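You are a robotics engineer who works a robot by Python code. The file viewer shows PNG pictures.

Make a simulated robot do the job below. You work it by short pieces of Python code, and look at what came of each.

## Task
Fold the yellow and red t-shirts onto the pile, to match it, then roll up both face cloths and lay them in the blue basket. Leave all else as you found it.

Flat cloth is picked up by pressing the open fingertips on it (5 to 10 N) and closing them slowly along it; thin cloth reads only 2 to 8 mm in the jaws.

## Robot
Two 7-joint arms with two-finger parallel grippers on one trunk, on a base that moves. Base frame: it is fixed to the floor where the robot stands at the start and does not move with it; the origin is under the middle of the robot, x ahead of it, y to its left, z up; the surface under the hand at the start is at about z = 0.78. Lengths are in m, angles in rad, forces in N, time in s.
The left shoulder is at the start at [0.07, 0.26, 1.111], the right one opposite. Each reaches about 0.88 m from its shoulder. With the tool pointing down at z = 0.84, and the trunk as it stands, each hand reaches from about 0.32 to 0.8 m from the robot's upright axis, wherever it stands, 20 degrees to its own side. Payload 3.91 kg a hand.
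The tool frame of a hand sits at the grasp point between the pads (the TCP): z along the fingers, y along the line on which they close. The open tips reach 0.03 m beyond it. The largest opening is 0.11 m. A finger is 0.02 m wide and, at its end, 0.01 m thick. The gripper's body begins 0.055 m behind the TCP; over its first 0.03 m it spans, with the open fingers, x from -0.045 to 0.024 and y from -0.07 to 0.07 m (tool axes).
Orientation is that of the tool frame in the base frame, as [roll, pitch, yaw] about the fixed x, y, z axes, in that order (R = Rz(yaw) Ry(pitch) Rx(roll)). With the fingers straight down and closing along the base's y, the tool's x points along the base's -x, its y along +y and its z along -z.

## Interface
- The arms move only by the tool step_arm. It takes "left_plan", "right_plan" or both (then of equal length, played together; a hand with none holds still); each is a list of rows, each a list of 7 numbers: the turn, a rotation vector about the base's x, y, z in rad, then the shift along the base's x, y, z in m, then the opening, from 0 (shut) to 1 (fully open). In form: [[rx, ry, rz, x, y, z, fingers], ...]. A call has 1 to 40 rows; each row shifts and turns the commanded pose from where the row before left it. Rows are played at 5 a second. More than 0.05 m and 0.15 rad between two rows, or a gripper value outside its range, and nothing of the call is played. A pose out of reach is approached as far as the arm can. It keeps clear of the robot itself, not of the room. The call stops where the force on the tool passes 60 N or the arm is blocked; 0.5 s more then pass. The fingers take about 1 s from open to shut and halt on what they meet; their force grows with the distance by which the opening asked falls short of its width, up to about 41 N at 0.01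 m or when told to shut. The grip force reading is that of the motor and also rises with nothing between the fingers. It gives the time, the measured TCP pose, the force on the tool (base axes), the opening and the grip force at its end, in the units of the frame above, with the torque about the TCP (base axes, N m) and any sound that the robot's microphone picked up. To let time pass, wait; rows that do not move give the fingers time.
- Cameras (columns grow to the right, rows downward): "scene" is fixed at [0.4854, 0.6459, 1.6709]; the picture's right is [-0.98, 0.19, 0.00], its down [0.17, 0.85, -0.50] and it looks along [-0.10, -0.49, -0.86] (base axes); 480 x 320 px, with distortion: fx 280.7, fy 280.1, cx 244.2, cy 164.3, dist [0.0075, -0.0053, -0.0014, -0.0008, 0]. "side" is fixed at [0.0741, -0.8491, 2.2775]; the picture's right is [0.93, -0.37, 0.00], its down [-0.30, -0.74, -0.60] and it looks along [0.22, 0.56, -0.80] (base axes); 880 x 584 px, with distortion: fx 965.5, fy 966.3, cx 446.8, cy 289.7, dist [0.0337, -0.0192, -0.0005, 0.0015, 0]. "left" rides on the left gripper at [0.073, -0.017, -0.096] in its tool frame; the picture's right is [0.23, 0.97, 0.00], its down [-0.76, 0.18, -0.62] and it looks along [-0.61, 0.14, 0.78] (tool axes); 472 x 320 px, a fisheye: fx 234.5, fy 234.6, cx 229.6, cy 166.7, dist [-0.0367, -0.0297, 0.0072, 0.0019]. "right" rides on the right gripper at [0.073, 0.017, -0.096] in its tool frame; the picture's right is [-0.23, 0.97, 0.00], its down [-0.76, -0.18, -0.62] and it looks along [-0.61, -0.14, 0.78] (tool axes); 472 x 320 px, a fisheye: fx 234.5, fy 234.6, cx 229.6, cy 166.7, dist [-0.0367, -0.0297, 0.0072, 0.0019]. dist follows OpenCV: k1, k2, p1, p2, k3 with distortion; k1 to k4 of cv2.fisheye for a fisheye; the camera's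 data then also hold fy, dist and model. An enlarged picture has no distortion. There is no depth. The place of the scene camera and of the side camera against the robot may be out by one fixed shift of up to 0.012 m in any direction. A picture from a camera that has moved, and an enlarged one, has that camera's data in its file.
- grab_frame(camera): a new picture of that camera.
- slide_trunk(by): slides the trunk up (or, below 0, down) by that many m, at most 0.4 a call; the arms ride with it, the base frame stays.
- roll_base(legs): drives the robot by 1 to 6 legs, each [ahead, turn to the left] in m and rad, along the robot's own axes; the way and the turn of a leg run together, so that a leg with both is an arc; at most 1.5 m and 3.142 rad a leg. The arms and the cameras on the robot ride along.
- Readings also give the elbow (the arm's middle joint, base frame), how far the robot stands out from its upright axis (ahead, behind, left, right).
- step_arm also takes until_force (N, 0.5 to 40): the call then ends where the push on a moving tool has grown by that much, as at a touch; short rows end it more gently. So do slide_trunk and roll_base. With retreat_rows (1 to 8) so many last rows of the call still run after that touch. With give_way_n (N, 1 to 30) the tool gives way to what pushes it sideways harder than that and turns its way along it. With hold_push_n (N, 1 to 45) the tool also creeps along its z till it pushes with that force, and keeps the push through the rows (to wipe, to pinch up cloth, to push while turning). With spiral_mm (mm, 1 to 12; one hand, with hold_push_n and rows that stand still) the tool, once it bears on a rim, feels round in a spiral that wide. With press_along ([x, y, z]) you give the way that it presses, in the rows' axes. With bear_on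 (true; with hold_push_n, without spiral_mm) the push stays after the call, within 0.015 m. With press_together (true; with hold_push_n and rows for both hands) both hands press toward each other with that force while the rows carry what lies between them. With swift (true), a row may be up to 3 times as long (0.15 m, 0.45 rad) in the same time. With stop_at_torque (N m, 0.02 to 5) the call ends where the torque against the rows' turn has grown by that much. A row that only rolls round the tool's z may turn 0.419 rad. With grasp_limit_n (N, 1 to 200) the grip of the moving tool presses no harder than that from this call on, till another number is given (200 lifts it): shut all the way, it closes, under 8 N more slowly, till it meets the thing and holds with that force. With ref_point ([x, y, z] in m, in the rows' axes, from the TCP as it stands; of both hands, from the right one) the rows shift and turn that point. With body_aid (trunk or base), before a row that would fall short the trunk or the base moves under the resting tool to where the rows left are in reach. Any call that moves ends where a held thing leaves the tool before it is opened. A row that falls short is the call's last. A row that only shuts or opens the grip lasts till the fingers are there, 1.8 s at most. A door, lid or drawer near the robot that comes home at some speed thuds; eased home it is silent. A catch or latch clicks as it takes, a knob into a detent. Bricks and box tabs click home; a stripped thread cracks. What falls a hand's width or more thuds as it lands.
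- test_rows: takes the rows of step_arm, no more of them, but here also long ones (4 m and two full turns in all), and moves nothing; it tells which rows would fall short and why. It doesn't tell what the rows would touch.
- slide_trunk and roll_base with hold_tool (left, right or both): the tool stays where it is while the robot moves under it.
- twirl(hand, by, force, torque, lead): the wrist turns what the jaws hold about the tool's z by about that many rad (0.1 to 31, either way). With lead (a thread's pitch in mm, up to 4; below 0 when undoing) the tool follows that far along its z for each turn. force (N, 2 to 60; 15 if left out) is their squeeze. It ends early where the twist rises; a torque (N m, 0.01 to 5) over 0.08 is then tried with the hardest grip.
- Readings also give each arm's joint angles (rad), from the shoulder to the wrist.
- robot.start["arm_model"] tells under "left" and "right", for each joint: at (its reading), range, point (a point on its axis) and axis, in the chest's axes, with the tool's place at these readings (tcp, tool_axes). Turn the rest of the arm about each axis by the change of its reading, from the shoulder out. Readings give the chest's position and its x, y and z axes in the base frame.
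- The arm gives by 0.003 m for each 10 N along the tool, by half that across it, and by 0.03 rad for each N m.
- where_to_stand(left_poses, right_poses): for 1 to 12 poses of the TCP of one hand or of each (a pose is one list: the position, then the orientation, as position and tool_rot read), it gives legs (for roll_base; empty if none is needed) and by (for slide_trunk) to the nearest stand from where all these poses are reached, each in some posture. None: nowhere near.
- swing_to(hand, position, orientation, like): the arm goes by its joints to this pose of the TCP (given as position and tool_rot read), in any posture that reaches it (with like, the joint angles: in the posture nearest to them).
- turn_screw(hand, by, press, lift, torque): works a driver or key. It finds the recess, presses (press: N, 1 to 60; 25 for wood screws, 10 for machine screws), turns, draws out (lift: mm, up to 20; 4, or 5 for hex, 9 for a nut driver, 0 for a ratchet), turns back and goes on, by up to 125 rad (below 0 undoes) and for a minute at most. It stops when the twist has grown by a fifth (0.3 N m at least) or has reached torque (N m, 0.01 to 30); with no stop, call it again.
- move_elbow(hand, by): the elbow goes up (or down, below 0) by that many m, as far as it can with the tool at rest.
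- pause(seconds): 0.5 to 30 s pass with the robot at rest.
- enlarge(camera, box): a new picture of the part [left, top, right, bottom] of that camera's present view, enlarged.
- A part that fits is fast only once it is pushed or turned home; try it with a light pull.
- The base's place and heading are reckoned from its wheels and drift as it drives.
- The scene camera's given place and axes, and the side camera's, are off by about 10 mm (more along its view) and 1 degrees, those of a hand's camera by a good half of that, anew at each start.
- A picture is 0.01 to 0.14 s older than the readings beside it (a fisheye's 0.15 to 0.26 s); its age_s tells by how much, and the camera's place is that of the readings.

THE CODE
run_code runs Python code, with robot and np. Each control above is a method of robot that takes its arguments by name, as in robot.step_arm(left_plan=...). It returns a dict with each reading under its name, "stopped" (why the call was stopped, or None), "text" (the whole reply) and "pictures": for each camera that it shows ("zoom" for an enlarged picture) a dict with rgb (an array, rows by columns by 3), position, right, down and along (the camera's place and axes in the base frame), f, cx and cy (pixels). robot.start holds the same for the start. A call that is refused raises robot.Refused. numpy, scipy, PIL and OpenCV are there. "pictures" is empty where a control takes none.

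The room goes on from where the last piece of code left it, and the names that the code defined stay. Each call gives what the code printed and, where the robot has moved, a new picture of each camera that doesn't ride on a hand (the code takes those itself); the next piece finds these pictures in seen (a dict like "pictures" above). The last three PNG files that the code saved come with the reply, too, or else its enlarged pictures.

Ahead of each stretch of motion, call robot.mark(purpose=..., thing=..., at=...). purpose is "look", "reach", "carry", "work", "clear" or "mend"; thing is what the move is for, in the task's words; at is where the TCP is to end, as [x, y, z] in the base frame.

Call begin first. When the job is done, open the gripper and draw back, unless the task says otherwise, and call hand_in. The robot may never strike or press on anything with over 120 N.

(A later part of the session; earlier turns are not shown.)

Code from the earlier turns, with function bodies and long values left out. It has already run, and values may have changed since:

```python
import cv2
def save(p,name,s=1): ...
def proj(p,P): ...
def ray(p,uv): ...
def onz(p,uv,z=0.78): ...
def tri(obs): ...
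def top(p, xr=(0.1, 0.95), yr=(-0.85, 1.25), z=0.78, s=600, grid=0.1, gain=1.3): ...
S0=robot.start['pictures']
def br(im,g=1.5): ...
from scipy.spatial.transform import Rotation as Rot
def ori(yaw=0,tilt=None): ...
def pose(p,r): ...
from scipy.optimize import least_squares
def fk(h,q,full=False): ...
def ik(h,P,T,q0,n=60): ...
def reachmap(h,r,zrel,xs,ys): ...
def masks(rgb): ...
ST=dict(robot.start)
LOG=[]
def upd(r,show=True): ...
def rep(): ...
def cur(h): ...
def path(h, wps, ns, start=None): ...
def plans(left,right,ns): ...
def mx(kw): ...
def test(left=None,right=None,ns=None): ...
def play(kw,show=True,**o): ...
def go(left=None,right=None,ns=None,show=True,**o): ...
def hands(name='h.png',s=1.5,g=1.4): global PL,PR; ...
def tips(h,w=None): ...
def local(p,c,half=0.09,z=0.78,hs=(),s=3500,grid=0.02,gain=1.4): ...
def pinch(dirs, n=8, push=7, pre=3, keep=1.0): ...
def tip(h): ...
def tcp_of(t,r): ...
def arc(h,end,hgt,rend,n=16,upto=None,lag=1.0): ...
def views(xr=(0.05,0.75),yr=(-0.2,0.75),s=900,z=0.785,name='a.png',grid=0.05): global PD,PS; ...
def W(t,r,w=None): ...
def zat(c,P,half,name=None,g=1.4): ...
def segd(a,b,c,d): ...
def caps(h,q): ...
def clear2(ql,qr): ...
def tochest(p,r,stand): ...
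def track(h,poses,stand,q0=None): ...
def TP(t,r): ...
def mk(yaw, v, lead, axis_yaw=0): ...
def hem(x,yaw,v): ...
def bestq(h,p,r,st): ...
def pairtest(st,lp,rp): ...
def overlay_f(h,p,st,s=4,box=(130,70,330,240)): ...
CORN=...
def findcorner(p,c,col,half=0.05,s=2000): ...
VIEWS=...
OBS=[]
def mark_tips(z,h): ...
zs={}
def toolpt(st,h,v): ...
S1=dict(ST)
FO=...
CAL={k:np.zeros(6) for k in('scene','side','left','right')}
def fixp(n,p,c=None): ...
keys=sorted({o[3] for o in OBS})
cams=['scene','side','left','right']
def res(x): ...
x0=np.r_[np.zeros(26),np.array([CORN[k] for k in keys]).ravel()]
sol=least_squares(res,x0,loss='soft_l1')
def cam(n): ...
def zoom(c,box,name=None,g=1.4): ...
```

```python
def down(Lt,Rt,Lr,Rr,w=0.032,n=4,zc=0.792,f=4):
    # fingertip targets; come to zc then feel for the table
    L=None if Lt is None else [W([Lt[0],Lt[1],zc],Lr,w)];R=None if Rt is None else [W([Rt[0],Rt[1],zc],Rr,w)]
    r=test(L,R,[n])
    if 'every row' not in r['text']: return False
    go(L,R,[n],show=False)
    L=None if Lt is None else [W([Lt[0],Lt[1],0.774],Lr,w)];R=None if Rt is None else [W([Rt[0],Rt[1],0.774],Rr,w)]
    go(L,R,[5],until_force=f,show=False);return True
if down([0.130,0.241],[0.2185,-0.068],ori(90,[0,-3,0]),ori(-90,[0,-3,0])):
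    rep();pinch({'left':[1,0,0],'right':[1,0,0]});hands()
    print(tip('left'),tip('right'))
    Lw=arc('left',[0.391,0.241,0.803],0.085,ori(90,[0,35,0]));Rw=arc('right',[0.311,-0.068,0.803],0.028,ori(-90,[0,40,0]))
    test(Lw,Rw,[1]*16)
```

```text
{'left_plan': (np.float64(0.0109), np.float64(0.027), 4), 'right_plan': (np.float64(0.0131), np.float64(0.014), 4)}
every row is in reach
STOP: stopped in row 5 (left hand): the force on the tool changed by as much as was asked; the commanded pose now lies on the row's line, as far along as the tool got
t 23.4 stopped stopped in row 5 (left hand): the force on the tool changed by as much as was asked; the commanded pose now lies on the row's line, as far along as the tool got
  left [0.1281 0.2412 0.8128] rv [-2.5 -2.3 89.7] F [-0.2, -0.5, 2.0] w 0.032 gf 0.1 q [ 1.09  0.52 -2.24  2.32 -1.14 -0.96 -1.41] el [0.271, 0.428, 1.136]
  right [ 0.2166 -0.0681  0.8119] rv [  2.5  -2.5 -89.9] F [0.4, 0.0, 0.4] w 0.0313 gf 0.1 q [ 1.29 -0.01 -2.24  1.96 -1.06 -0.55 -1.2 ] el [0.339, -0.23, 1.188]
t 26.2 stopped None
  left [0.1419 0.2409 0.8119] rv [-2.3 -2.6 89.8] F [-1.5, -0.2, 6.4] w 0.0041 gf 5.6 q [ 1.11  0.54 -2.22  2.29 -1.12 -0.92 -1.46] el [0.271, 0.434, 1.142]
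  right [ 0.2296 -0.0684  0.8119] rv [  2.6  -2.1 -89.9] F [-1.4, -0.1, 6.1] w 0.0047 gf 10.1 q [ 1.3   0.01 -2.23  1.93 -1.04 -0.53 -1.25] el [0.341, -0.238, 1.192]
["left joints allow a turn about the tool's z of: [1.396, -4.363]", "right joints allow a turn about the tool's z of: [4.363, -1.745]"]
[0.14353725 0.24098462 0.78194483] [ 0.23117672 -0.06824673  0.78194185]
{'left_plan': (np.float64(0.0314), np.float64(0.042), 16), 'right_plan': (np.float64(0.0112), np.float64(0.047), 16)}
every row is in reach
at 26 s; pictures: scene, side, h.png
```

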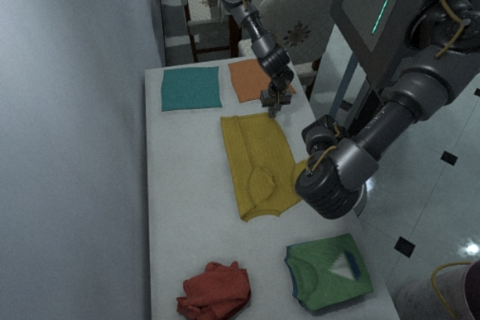

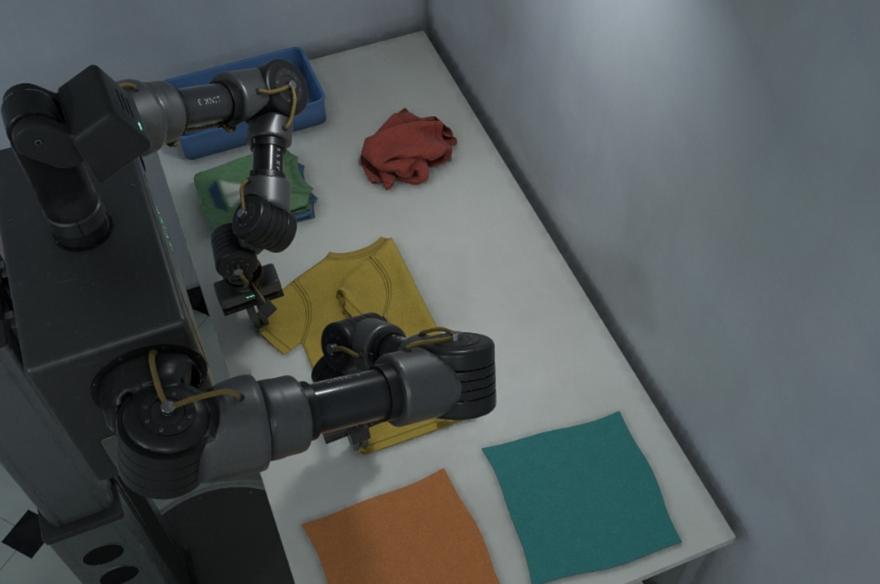

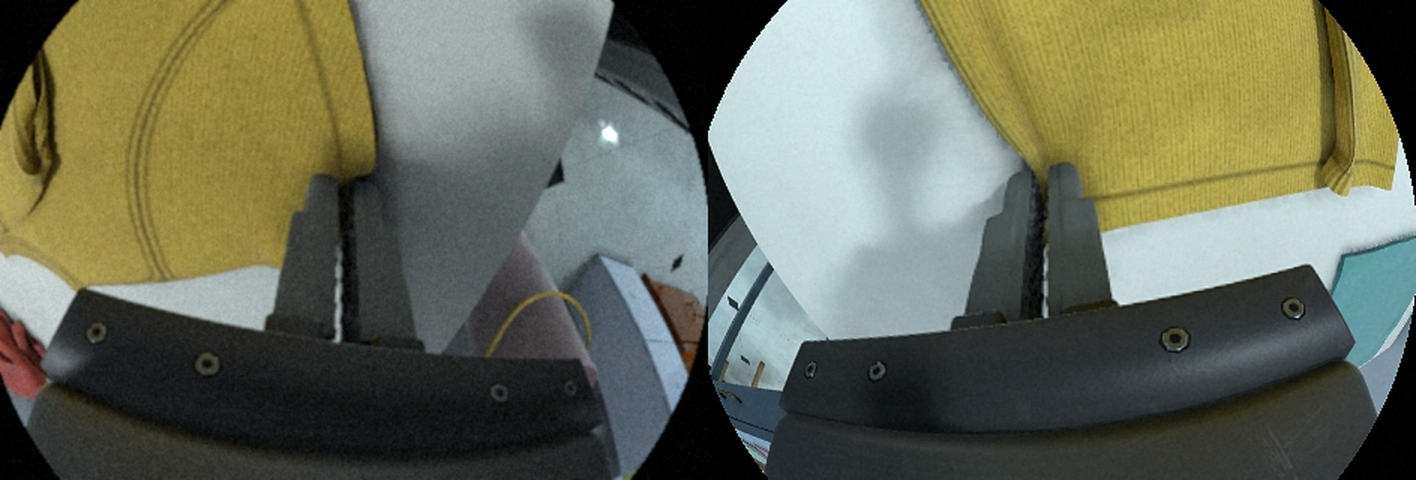

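```python
Lw=arc('left',[0.394,0.241,0.807],0.085,ori(90,[0,35,0]));Rw=arc('right',[0.315,-0.068,0.802],0.028,ori(-90,[0,40,0]))
robot.mark(purpose='work',thing='yellow t-shirt',at=list(map(float,Lw[-1][0])))
go(Lw,Rw,[1]*16)
hands();views()
save(np.hstack([local(PL,(0.35,0.27),half=0.12,s=2600,z=0.788),local(PR,(0.35,-0.03),half=0.12,s=2600,z=0.788)]),'b.png')
```

```text
t 30.5 stopped None
  left [0.4106 0.24   0.8307] rv [26.8 27.2 86.9] F [-0.1, 0.1, -0.2] w 0.004 gf 5.4 q [ 1.3   0.01 -2.54  0.62 -1.24  0.96 -2.54] el [0.337, 0.249, 1.187]
  right [ 0.3353 -0.0683  0.8225] rv [-31.3  31.2 -86.1] F [-0.6, 0.5, 1.3] w 0.0043 gf 8.0 q [ 1.3  -0.17 -2.4   0.87 -1.11  0.89 -2.06] el [0.331, -0.174, 1.191]
["left joints allow a turn about the tool's z of: [0.0, 0.0]", "right joints allow a turn about the tool's z of: [5.411, -1.047]"]
at 31 s; pictures: scene, side, h.png, a.png, b.png
```

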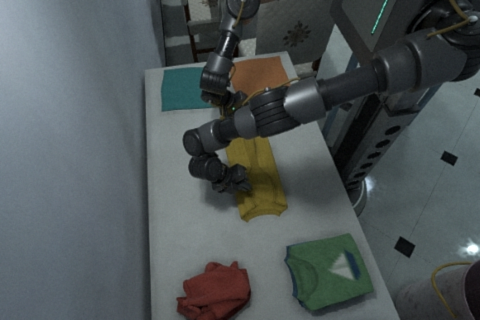

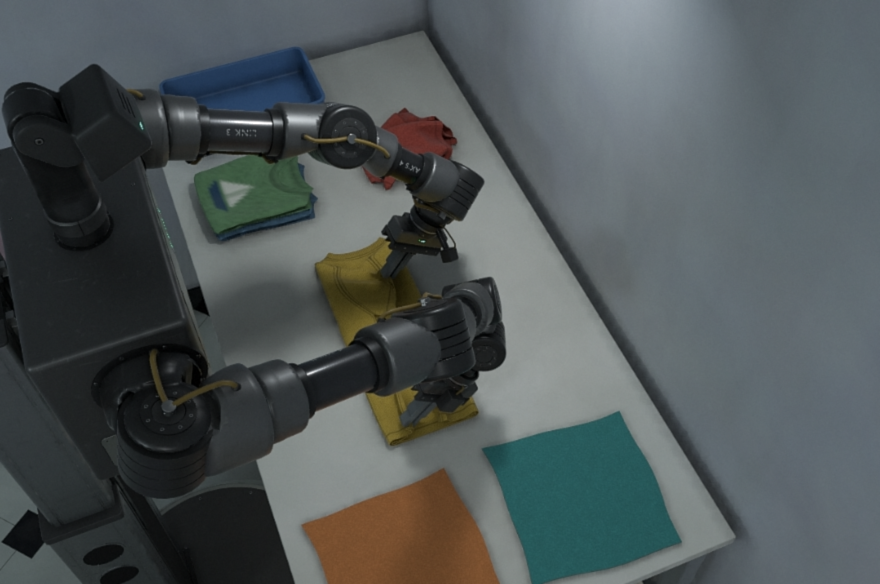

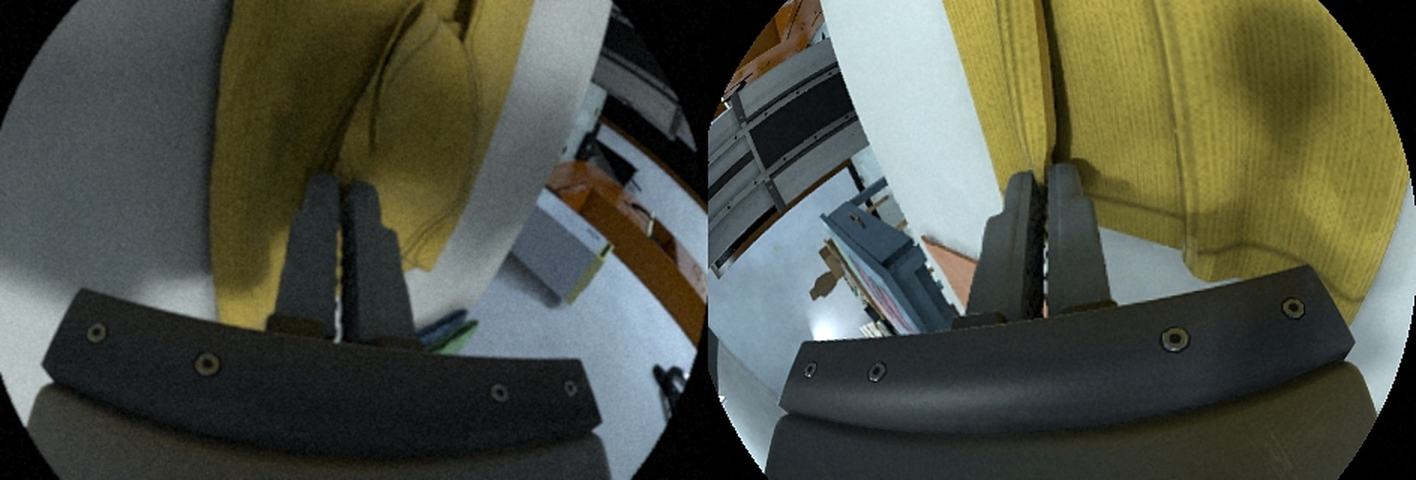

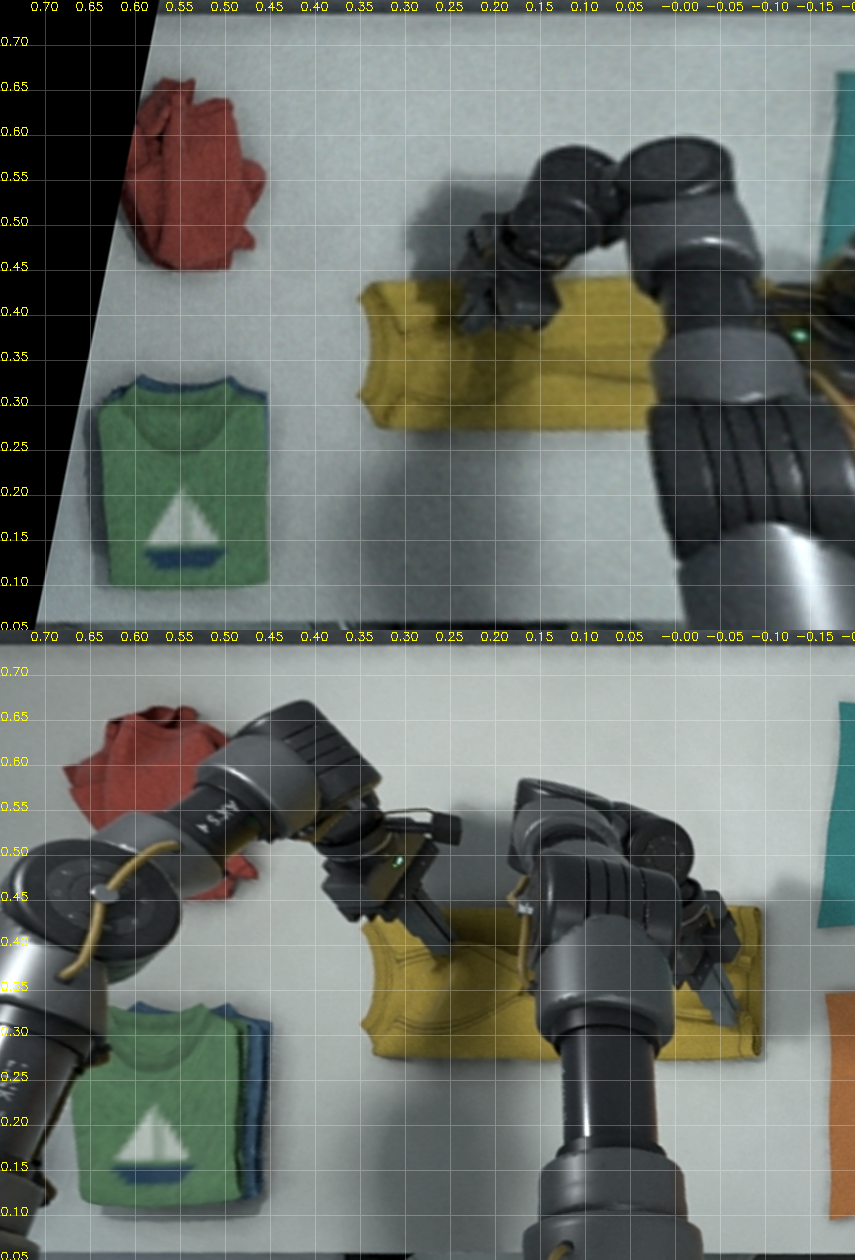

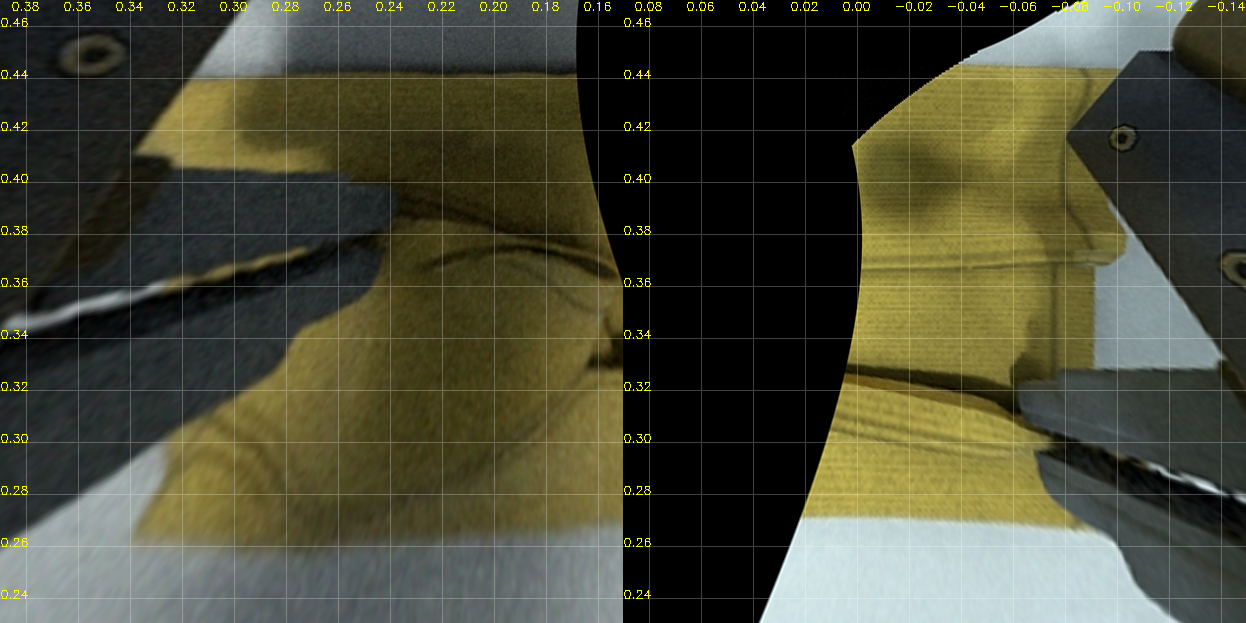

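```python
tl=tip('left');tr=tip('right');print(tl,tr)
Lw=[W(tl+[0.003,0,0.001],ori(90,[0,30,0]),0.022),W([0.440,0.228,0.803],ori(90,[0,12,0]),0.026),W([0.46,0.225,0.90],ori(115,[0,0,0]),0.034)]
Rw=[W(tr+[0.003,0,0.002],ori(-90,[0,34,0]),0.022),W([0.362,-0.068,0.799],ori(-90,[0,14,0]),0.026),W([0.42,-0.08,0.90],ori(-115,[0,0,0]),0.034)]
robot.mark(purpose='clear',thing='yellow t-shirt',at=list(map(float,Lw[-1][0])))
r=test(Lw,Rw,[3,5,5])
if 'every row' in r['text']:
    go(Lw,Rw,[3,5,5]);hands();views()
```

```text
[0.39362129 0.23987979 0.80596725] [ 0.31605171 -0.06831145  0.79948906]
{'left_plan': (np.float64(0.029), np.float64(0.097), 13), 'right_plan': (np.float64(0.0323), np.float64(0.1), 13)}
every row is in reach
t 33.6 stopped None
  left [0.4619 0.2256 0.9296] rv [  0.5   0.4 115.3] F [0.0, 0.0, 0.1] w 0.0338 gf 0.1 q [ 1.52  0.44 -1.92  1.49 -1.2  -0.01 -1.66] el [0.331, 0.398, 1.282]
  right [ 0.4205 -0.0805  0.9303] rv [-1.000e-01 -2.000e-01 -1.152e+02] F [-0.3, -0.1, 0.3] w 0.0335 gf 0.1 q [ 1.57  0.14 -2.02  1.56 -1.13  0.   -1.27] el [0.36, -0.282, 1.298]
["left joints allow a turn about the tool's z of: [1.571, -4.712]", "right joints allow a turn about the tool's z of: [4.363, -1.92]"]
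at 34 s; pictures: scene, side, h.png, a.png
```

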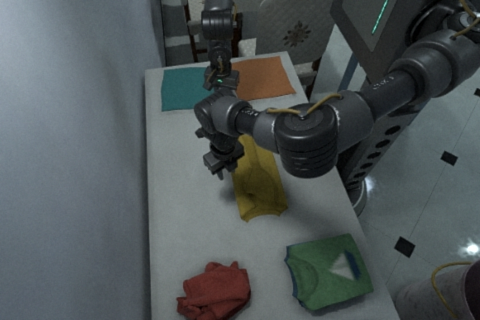

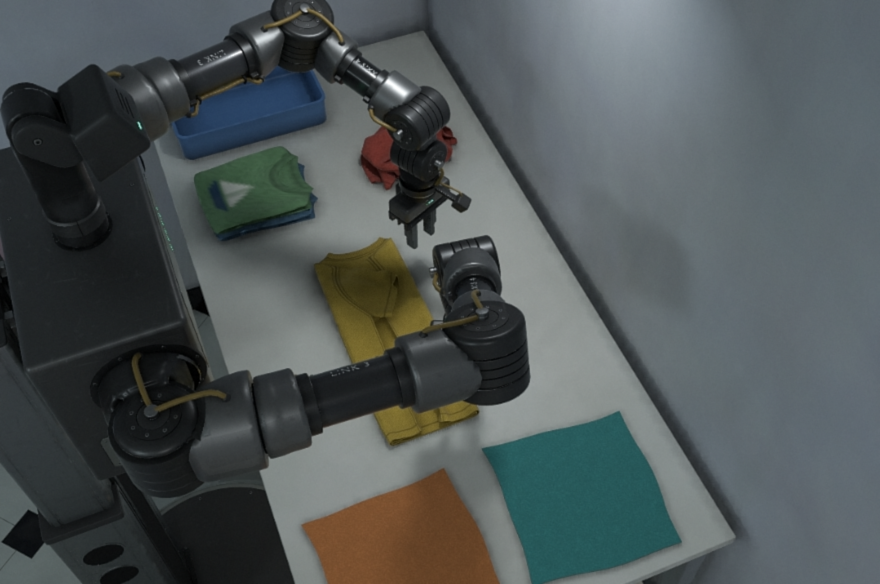

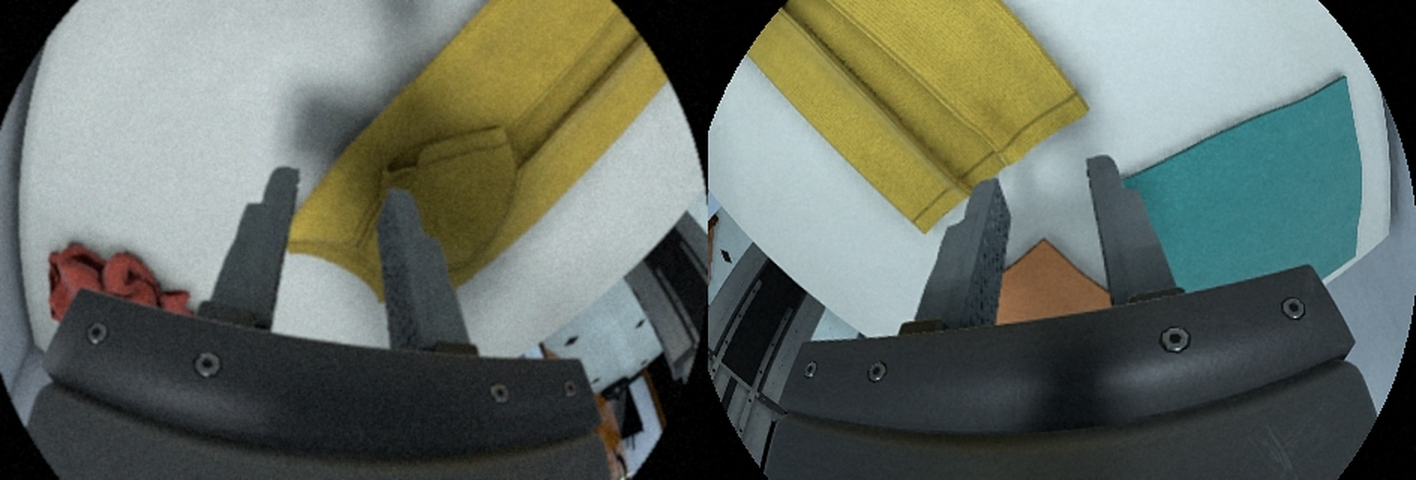

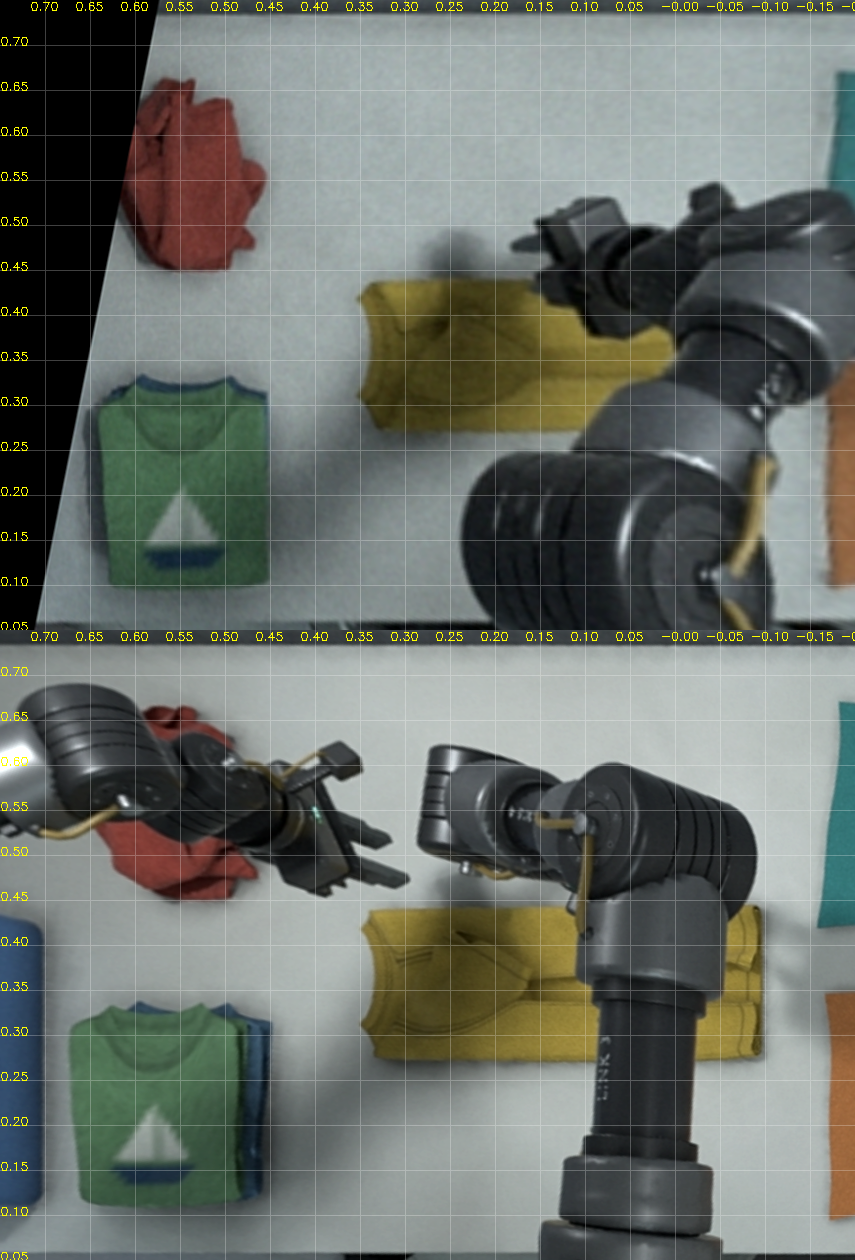

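```python
z=zat('side',[0.355,0.27,0.79],58);save(br(z,1.7),'a.png')
zp=zat('side',[0.21,0.545,0.81],58);save(br(zp,1.6),'b.png')
zq=zat('scene',[0.21,0.545,0.81],45)
z2=zat('scene',[0.355,0.28,0.79],32)
save(np.vstack([np.hstack([local(z,(0.355,0.27),half=0.12,s=2400,z=0.788,gain=1.7),local(z2,(0.355,0.27),half=0.12,s=2400,z=0.788,gain=1.7)]),
 np.hstack([local(zp,(0.21,0.545),half=0.14,s=2400*12/14,z=0.82,gain=1.7)[:575,:575],local(zq,(0.21,0.545),half=0.14,s=2400*12/14,z=0.82,gain=1.7)[:575,:575]])]),'c.png')
```

```text
at 34 s; pictures: a.png, b.png, c.png
```

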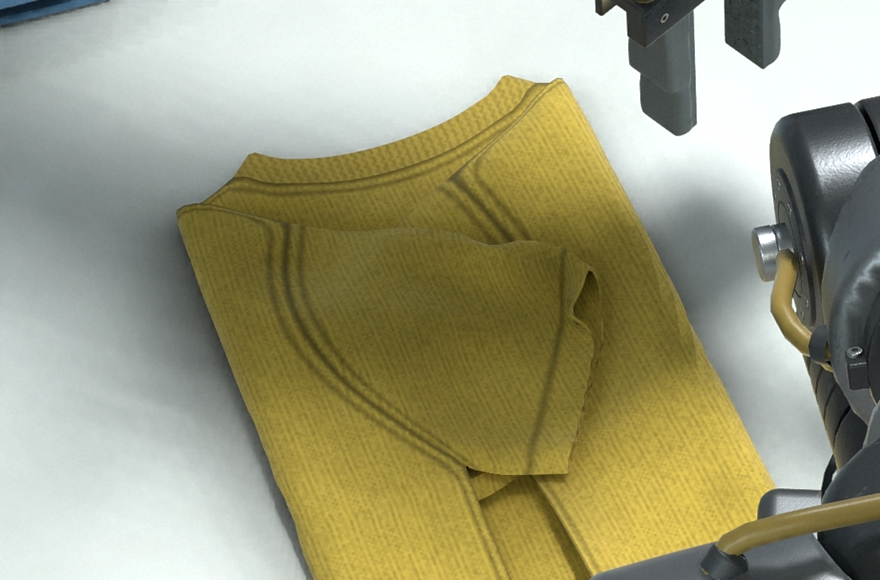

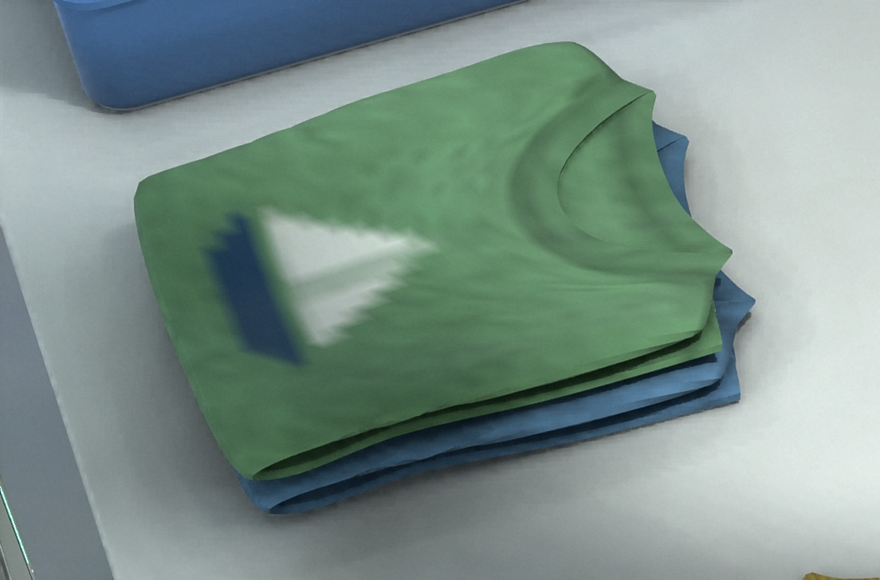

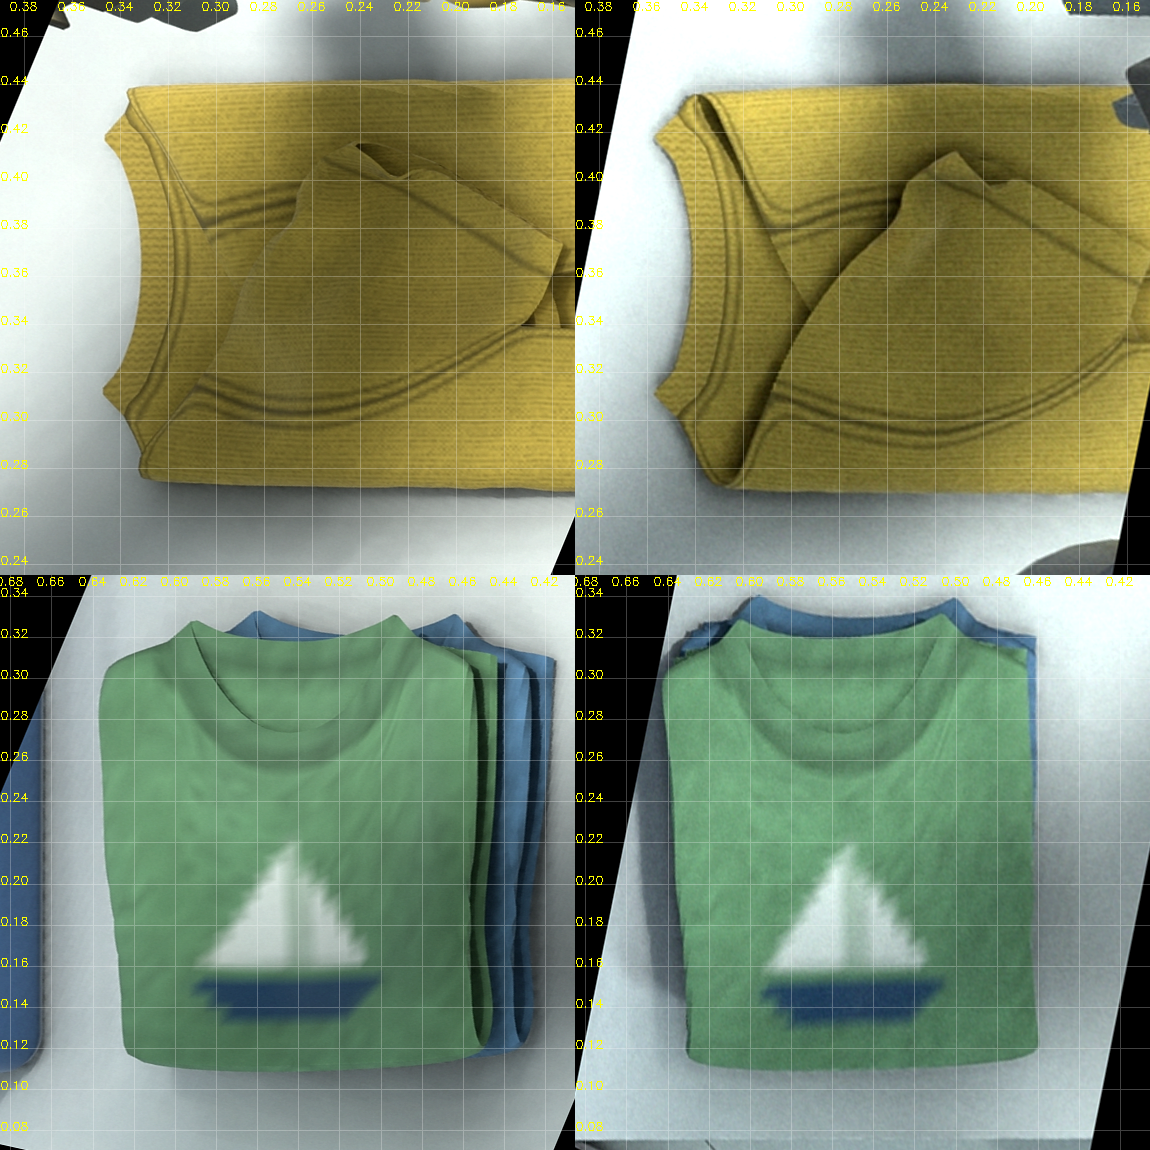

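```python
robot.mark(purpose='reach',thing='yellow t-shirt',at=[0.295,0.322,0.813])
r=upd(robot.roll_base(legs=[[0,0.68]]));print(ST['robot x, y, heading'])
rl=mk(180,-14,3);rr=mk(-180,8,3)
Lw=[W([0.292,0.322,0.83],rl,0.04)];Rw=[W([0.416,0.332,0.83],rr,0.04)]
n=max(int(np.ceil((cur(h)[1]*r_.inv()).magnitude()/0.14)) for h,r_ in(('left',rl),('right',rr)));print(n)
test(Lw,Rw,[n])
rr2=mk(0,14,3)
Rw2=[W([0.416,0.332,0.83],rr2,0.04)];test(Lw,Rw2,[10])
```

```text
t 36.0 stopped None
  left [0.1992 0.5222 0.9292] rv [  0.4   0.8 154. ] F [-0.2, 0.2, 0.1] w 0.0338 gf 0.0 q [ 1.52  0.44 -1.92  1.48 -1.2  -0.01 -1.66] el [-0.011, 0.574, 1.282]
  right [0.3587 0.2574 0.9295] rv [ -0.2  -0.4 -76.3] F [0.3, -0.4, -0.1] w 0.0335 gf 0.1 q [ 1.57  0.13 -2.02  1.56 -1.13  0.01 -1.28] el [0.436, 0.0629, 1.298]
[-0.0937, 0.0001, 0.681]
13
{'left_plan': (np.float64(0.0175), np.float64(0.04), 13), 'right_plan': (np.float64(0.0092), np.float64(0.14), 13)}
every row is in reach
{'left_plan': (np.float64(0.0227), np.float64(0.052), 10), 'right_plan': (np.float64(0.0122), np.float64(0.135), 10)}
every row is in reach
at 36 s; pictures: scene, side
```

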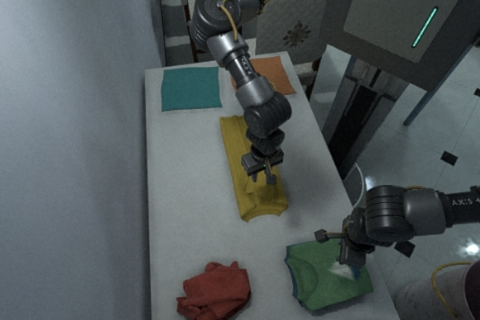

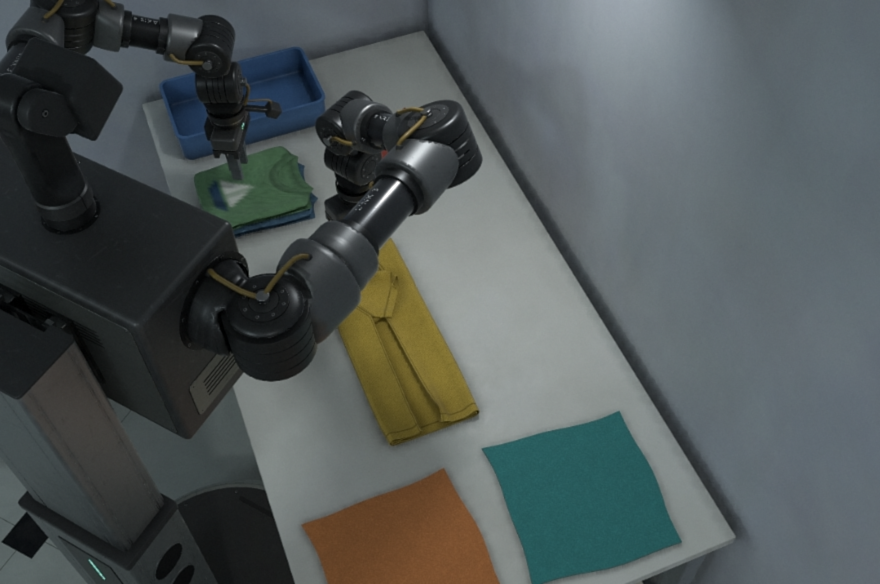

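```python
go(Lw,Rw,[13]);hands()
save(np.hstack([local(PL,(0.32,0.31),hs=['left'],z=0.787),local(PR,(0.40,0.31),hs=['right'],z=0.787)]),'a.png')
def foldpath(x,y0,y1,yaw,v,l0,l1,hgt,z1,n,z0=0.783):
    w=[]
    for i in range(1,n+1):
        u=i/n;th=np.pi*(0.6*u+0.4*(3*u*u-2*u**3));c=(1-np.cos(th))/2
        w.append(W([x,y0+(y1-y0)*c,z0+(z1-z0)*c+hgt*np.sin(th)],mk(yaw,v,l0+(l1-l0)*u)))
    return w
fl=foldpath(0.292,0.304,-0.06,180,-14,3,-25,0.11,0.81,20);fr=foldpath(0.416,0.314,-0.07,-180,8,3,-25,0.11,0.81,20)
test(fl,fr,[1]*20)
print([np.round(w[0][1],3) for w in fl])
```

```text
t 39.3 stopped None
  left [0.2845 0.3239 0.8589] rv [  22.1   -4.6 -178.6] F [-0.3, 0.3, 0.3] w 0.04 gf 0.1 q [ 1.25  0.16 -1.79  1.53 -1.04 -0.41 -0.98] el [0.058, 0.495, 1.186]
  right [0.4194 0.3346 0.8595] rv [ 12.7   4.6 179.1] F [-0.7, -0.4, 0.1] w 0.0394 gf 0.0 q [ 1.31 -0.28 -2.34  0.32 -1.12  0.68 -0.08] el [0.312, 0.154, 1.198]
["left joints allow a turn about the tool's z of: [2.443, -4.189]", "right joints allow a turn about the tool's z of: [3.142, -3.316]"]
{'left_plan': (np.float64(0.0407), np.float64(0.024), 20), 'right_plan': (np.float64(0.041), np.float64(0.024), 20)}
left hand would fall short: row 10, 11, 12, 13, 14, 15, 16, 17, 18, 19, 20 (row 10: joint 2, 5 at its end (1 is at the shoulder); short by 0.023 m and 0.017 rad; no clear posture reaches the last pose from here; with body_aid the robot looks for a place from which the rows are in reach)
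[np.float64(0.304), np.float64(0.3), np.float64(0.292), np.float64(0.28), np.float64(0.263), np.float64(0.241), np.float64(0.215), np.float64(0.184), np.float64(0.151), np.float64(0.116), np.float64(0.082), np.float64(0.048), np.float64(0.018), np.float64(-0.008), np.float64(-0.03), np.float64(-0.047), np.float64(-0.059), np.float64(-0.066), np.float64(-0.071), np.float64(-0.072)]
at 39 s; pictures: scene, side, h.png, a.png
```

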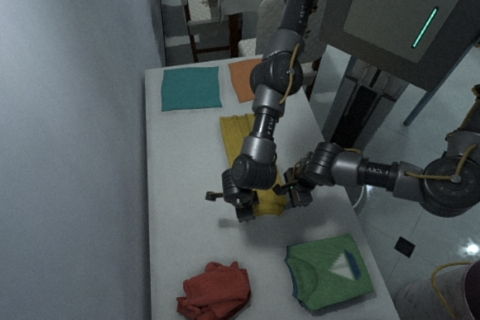

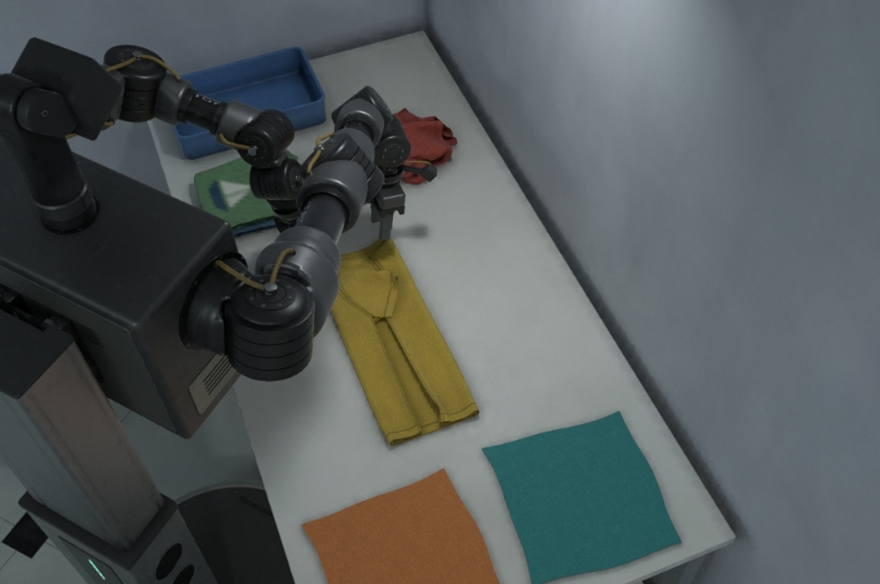

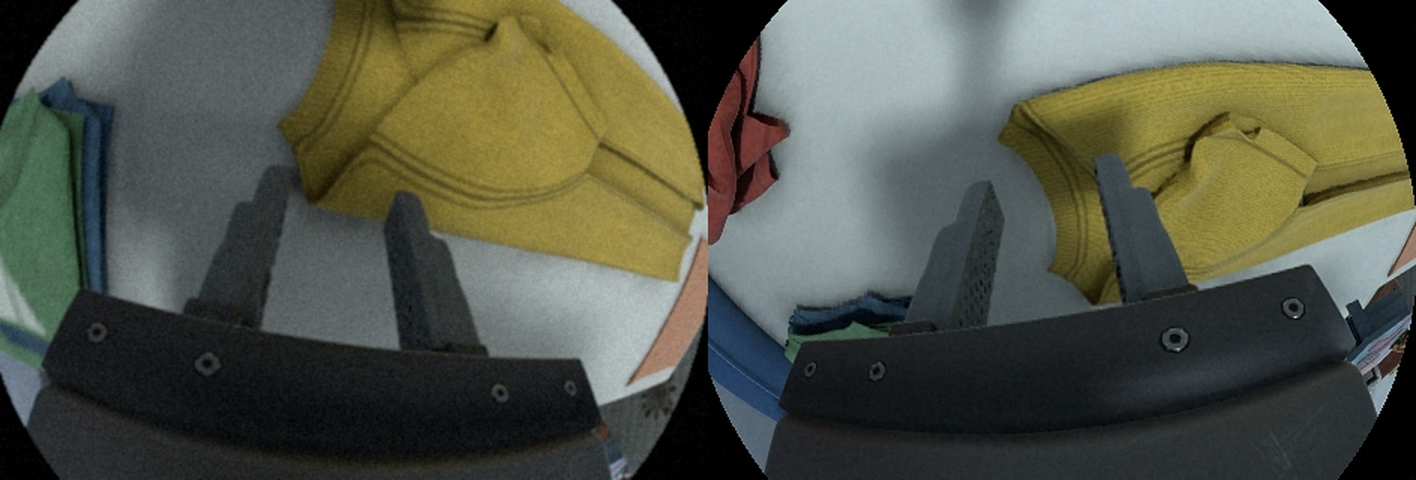

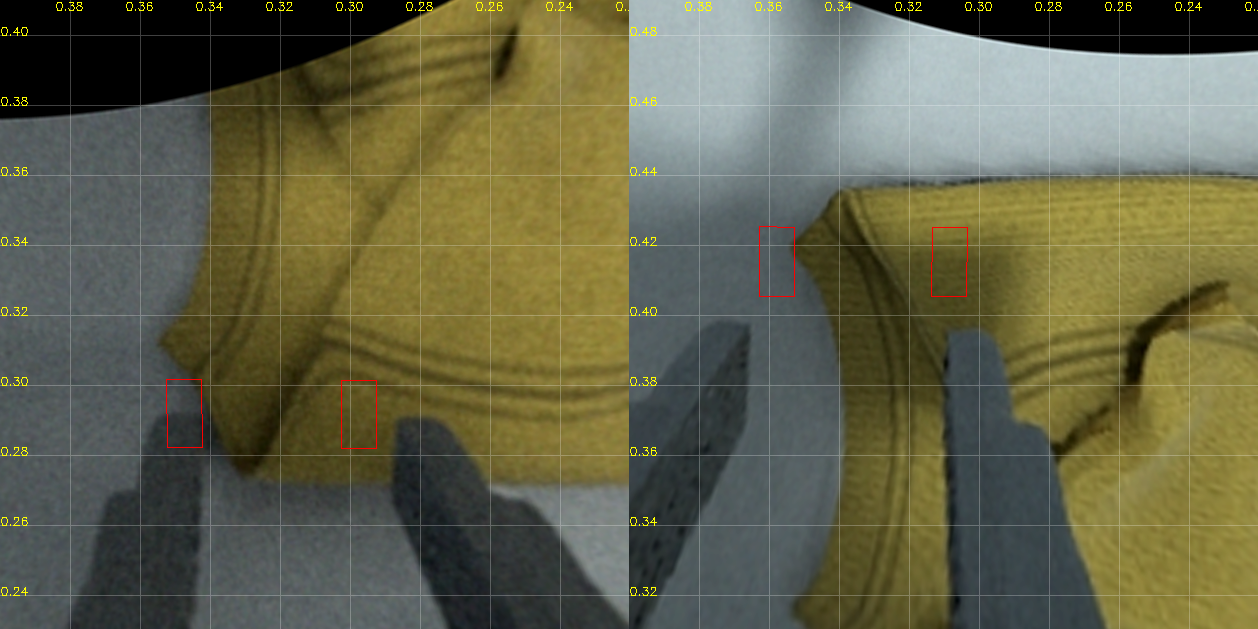

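```python
test([W([0.297,0.322,0.776],rl)],[W([0.413,0.332,0.776],rr)],[4])
for hd in(0,-5,-10,-15):
  for cz in(1.28,1.31,1.37):
    s='hd %d cz %.2f'%(hd,cz)
    for y,z,l in((0.16,0.89,-8),(-0.065,0.81,-20)):
        el,er,c,ql,qr=pairtest((-0.094,0,hd,cz),TP([0.297,y,z],mk(180,-14,l)),TP([0.413,y,z],mk(-180,8,l)))
        s+=' | %.3f %.3f c%.3f'%(el,er,c)
    print(s)
```

```text
{'left_plan': (np.float64(0.0135), np.float64(0.002), 4), 'right_plan': (np.float64(0.0135), np.float64(0.001), 4)}
right hand would fall short: row 4 (row 4: joint 3 at its end (1 is at the shoulder); short by 0.014 m and 0.0 rad; another posture of the arm reaches the last pose; with body_aid the robot looks for a place from which the rows are in reach)
hd 0 cz 1.28 | 0.000 0.038 c0.021 | 0.048 0.000 c0.012
hd 0 cz 1.31 | 0.000 0.043 c0.018 | 0.046 0.000 c0.014
hd 0 cz 1.37 | 0.000 0.049 c0.012 | 0.000 0.000 c0.031
hd -5 cz 1.28 | 0.000 0.075 c0.016 | 0.030 0.000 c0.018
hd -5 cz 1.31 | 0.000 0.070 c0.013 | 0.028 0.000 c0.019
hd -5 cz 1.37 | 0.000 0.073 c0.004 | 0.021 0.000 c0.023
hd -10 cz 1.28 | 0.000 0.086 c0.023 | 0.011 0.000 c0.026
hd -10 cz 1.31 | 0.000 0.098 c0.018 | 0.010 0.000 c0.026
hd -10 cz 1.37 | 0.000 0.103 c0.014 | 0.005 0.000 c0.023
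hd -15 cz 1.28 | 0.005 0.119 c0.029 | 0.000 0.000 c0.031
hd -15 cz 1.31 | 0.000 0.136 c0.032 | 0.000 0.000 c0.025
hd -15 cz 1.37 | 0.000 0.115 c0.029 | 0.000 0.000 c-0.013
at 39 s; pictures: scene, side
```

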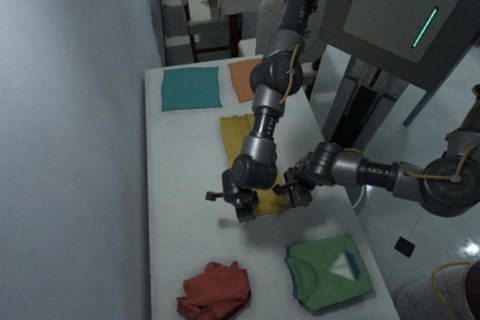

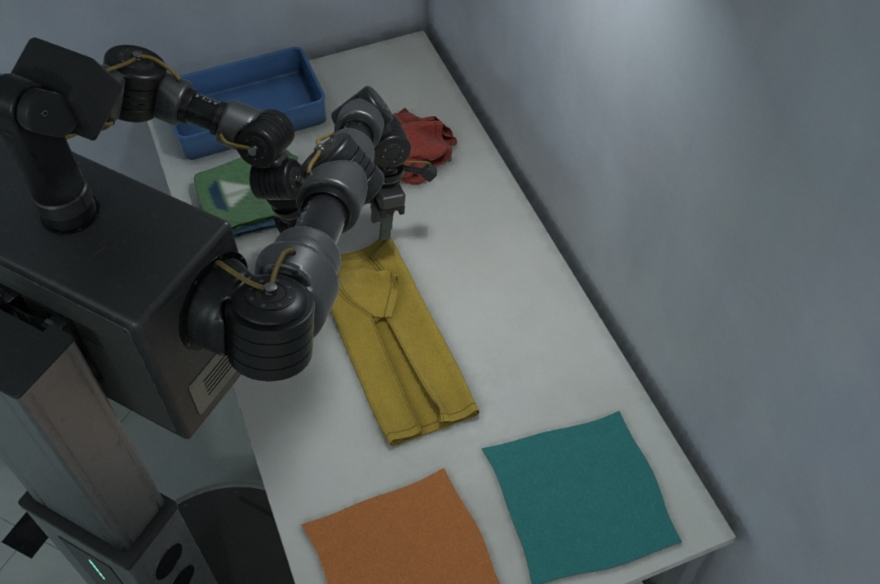

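```python
for ll,lr,vr in((5,-30,8),(5,-35,0),(0,-35,0)):
  for hd in(39,25,10,-5,-15):
    el,er,c,ql,qr=pairtest((-0.094,0,hd,1.275),TP([0.297,0.13,0.90],mk(180,-14,ll)),TP([0.413,0.13,0.90],mk(-180,vr,lr)))
    print(ll,lr,vr,hd,'%.3f %.3f c%.3f'%(el,er,c),np.round(ql,2),np.round(qr,2))
for hd in(-5,-10,-15):
  for ll in(-5,-12,-20):
    el,er,c,ql,qr=pairtest((-0.094,0,hd,1.275),TP([0.297,-0.065,0.81],mk(180,-8,ll)),TP([0.413,-0.07,0.81],mk(-180,8,-35)))
    print(hd,ll,'%.3f %.3f c%.3f'%(el,er,c),np.round(ql,2))
```

```text
5 -30 8 39 0.000 0.000 c0.040 [ 1.71 -0.34 -2.06  1.72 -0.89 -0.17 -0.2 ] [ 1.3   0.97 -1.66  2.04 -0.81 -0.18 -0.  ]
5 -30 8 25 0.000 0.000 c0.040 [ 1.48 -0.04 -1.8   1.92 -1.28 -0.4  -0.08] [ 1.31  0.62 -1.59  1.8  -0.92 -0.09 -0.09]
5 -30 8 10 0.000 0.000 c0.040 [ 1.52  0.18 -1.87  2.17 -1.31 -0.47  0.23] [ 1.32  0.24 -1.57  1.47 -1.01  0.01 -0.27]
5 -30 8 -5 0.000 0.000 c0.040 [ 1.57  0.35 -2.01  2.43 -1.34 -0.58  0.58] [ 1.34 -0.15 -1.61  1.06 -1.06  0.17 -0.5 ]
5 -30 8 -15 0.018 0.029 c0.025 [ 1.81  0.29 -2.54  2.48 -0.82 -0.71  0.6 ] [ 1.4  -0.37 -1.79  0.87 -1.01  0.41 -0.55]
5 -35 0 39 0.000 0.000 c0.034 [ 1.71 -0.34 -2.06  1.72 -0.89 -0.17 -0.2 ] [ 1.25  1.01 -1.68  2.15 -0.68 -0.41 -0.04]
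5 -35 0 25 0.000 0.000 c0.034 [ 1.48 -0.04 -1.8   1.92 -1.28 -0.4  -0.08] [ 1.26  0.67 -1.6   1.93 -0.8  -0.31 -0.1 ]
5 -35 0 10 0.000 0.000 c0.034 [ 1.52  0.18 -1.87  2.17 -1.31 -0.47  0.23] [ 1.53  0.26 -2.02  1.68 -0.5  -0.08 -0.04]
5 -35 0 -5 0.000 0.000 c0.034 [ 1.57  0.35 -2.01  2.43 -1.34 -0.58  0.58] [ 1.28 -0.04 -1.57  1.3  -0.93 -0.05 -0.43]
5 -35 0 -15 0.018 0.000 c0.016 [ 1.81  0.29 -2.54  2.48 -0.82 -0.71  0.6 ] [ 1.29 -0.29 -1.61  1.02 -0.95  0.08 -0.58]
0 -35 0 39 0.000 0.000 c0.027 [ 1.48 -0.32 -1.79  1.64 -1.31 -0.33 -0.3 ] [ 1.25  1.01 -1.68  2.15 -0.68 -0.41 -0.04]
0 -35 0 25 0.000 0.000 c0.027 [ 1.5  -0.11 -1.82  1.88 -1.36 -0.38 -0.02] [ 1.26  0.67 -1.6   1.93 -0.8  -0.31 -0.1 ]
0 -35 0 10 0.000 0.000 c0.027 [ 1.54  0.1  -1.89  2.14 -1.39 -0.43  0.31] [ 1.53  0.26 -2.02  1.68 -0.5  -0.08 -0.04]
0 -35 0 -5 0.000 0.000 c0.027 [ 1.7   0.2  -2.19  2.4  -1.21 -0.53  0.65] [ 1.28 -0.04 -1.57  1.3  -0.93 -0.05 -0.43]
0 -35 0 -15 0.013 0.000 c0.014 [ 1.82  0.16 -2.54  2.48 -0.9  -0.65  0.76] [ 1.29 -0.29 -1.61  1.02 -0.95  0.08 -0.58]
-5 -5 0.000 0.000 c0.023 [ 1.52 -0.32 -2.21  1.64 -1.1  -0.17  0.48]
-5 -12 0.000 0.000 c0.017 [ 1.36 -0.32 -2.01  1.46 -1.43 -0.23  0.35]
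-5 -20 0.021 0.000 c0.010 [ 1.38 -0.37 -2.07  1.4  -1.44 -0.13  0.32]
-10 -5 0.000 0.000 c0.023 [ 1.52 -0.24 -2.2   1.72 -1.11 -0.21  0.56]
-10 -12 0.000 0.000 c0.017 [ 1.37 -0.24 -2.01  1.56 -1.43 -0.23  0.45]
-10 -20 0.000 0.000 c0.013 [ 1.4  -0.37 -2.13  1.42 -1.44 -0.07  0.42]
-15 -5 0.000 0.000 c0.023 [ 1.52 -0.15 -2.21  1.81 -1.12 -0.25  0.64]
-15 -12 0.000 0.000 c0.017 [ 1.38 -0.16 -2.02  1.66 -1.43 -0.24  0.55]
-15 -20 0.000 0.000 c0.013 [ 1.42 -0.28 -2.13  1.52 -1.43 -0.07  0.52]
at 39 s; pictures: none, as the robot has not moved
```

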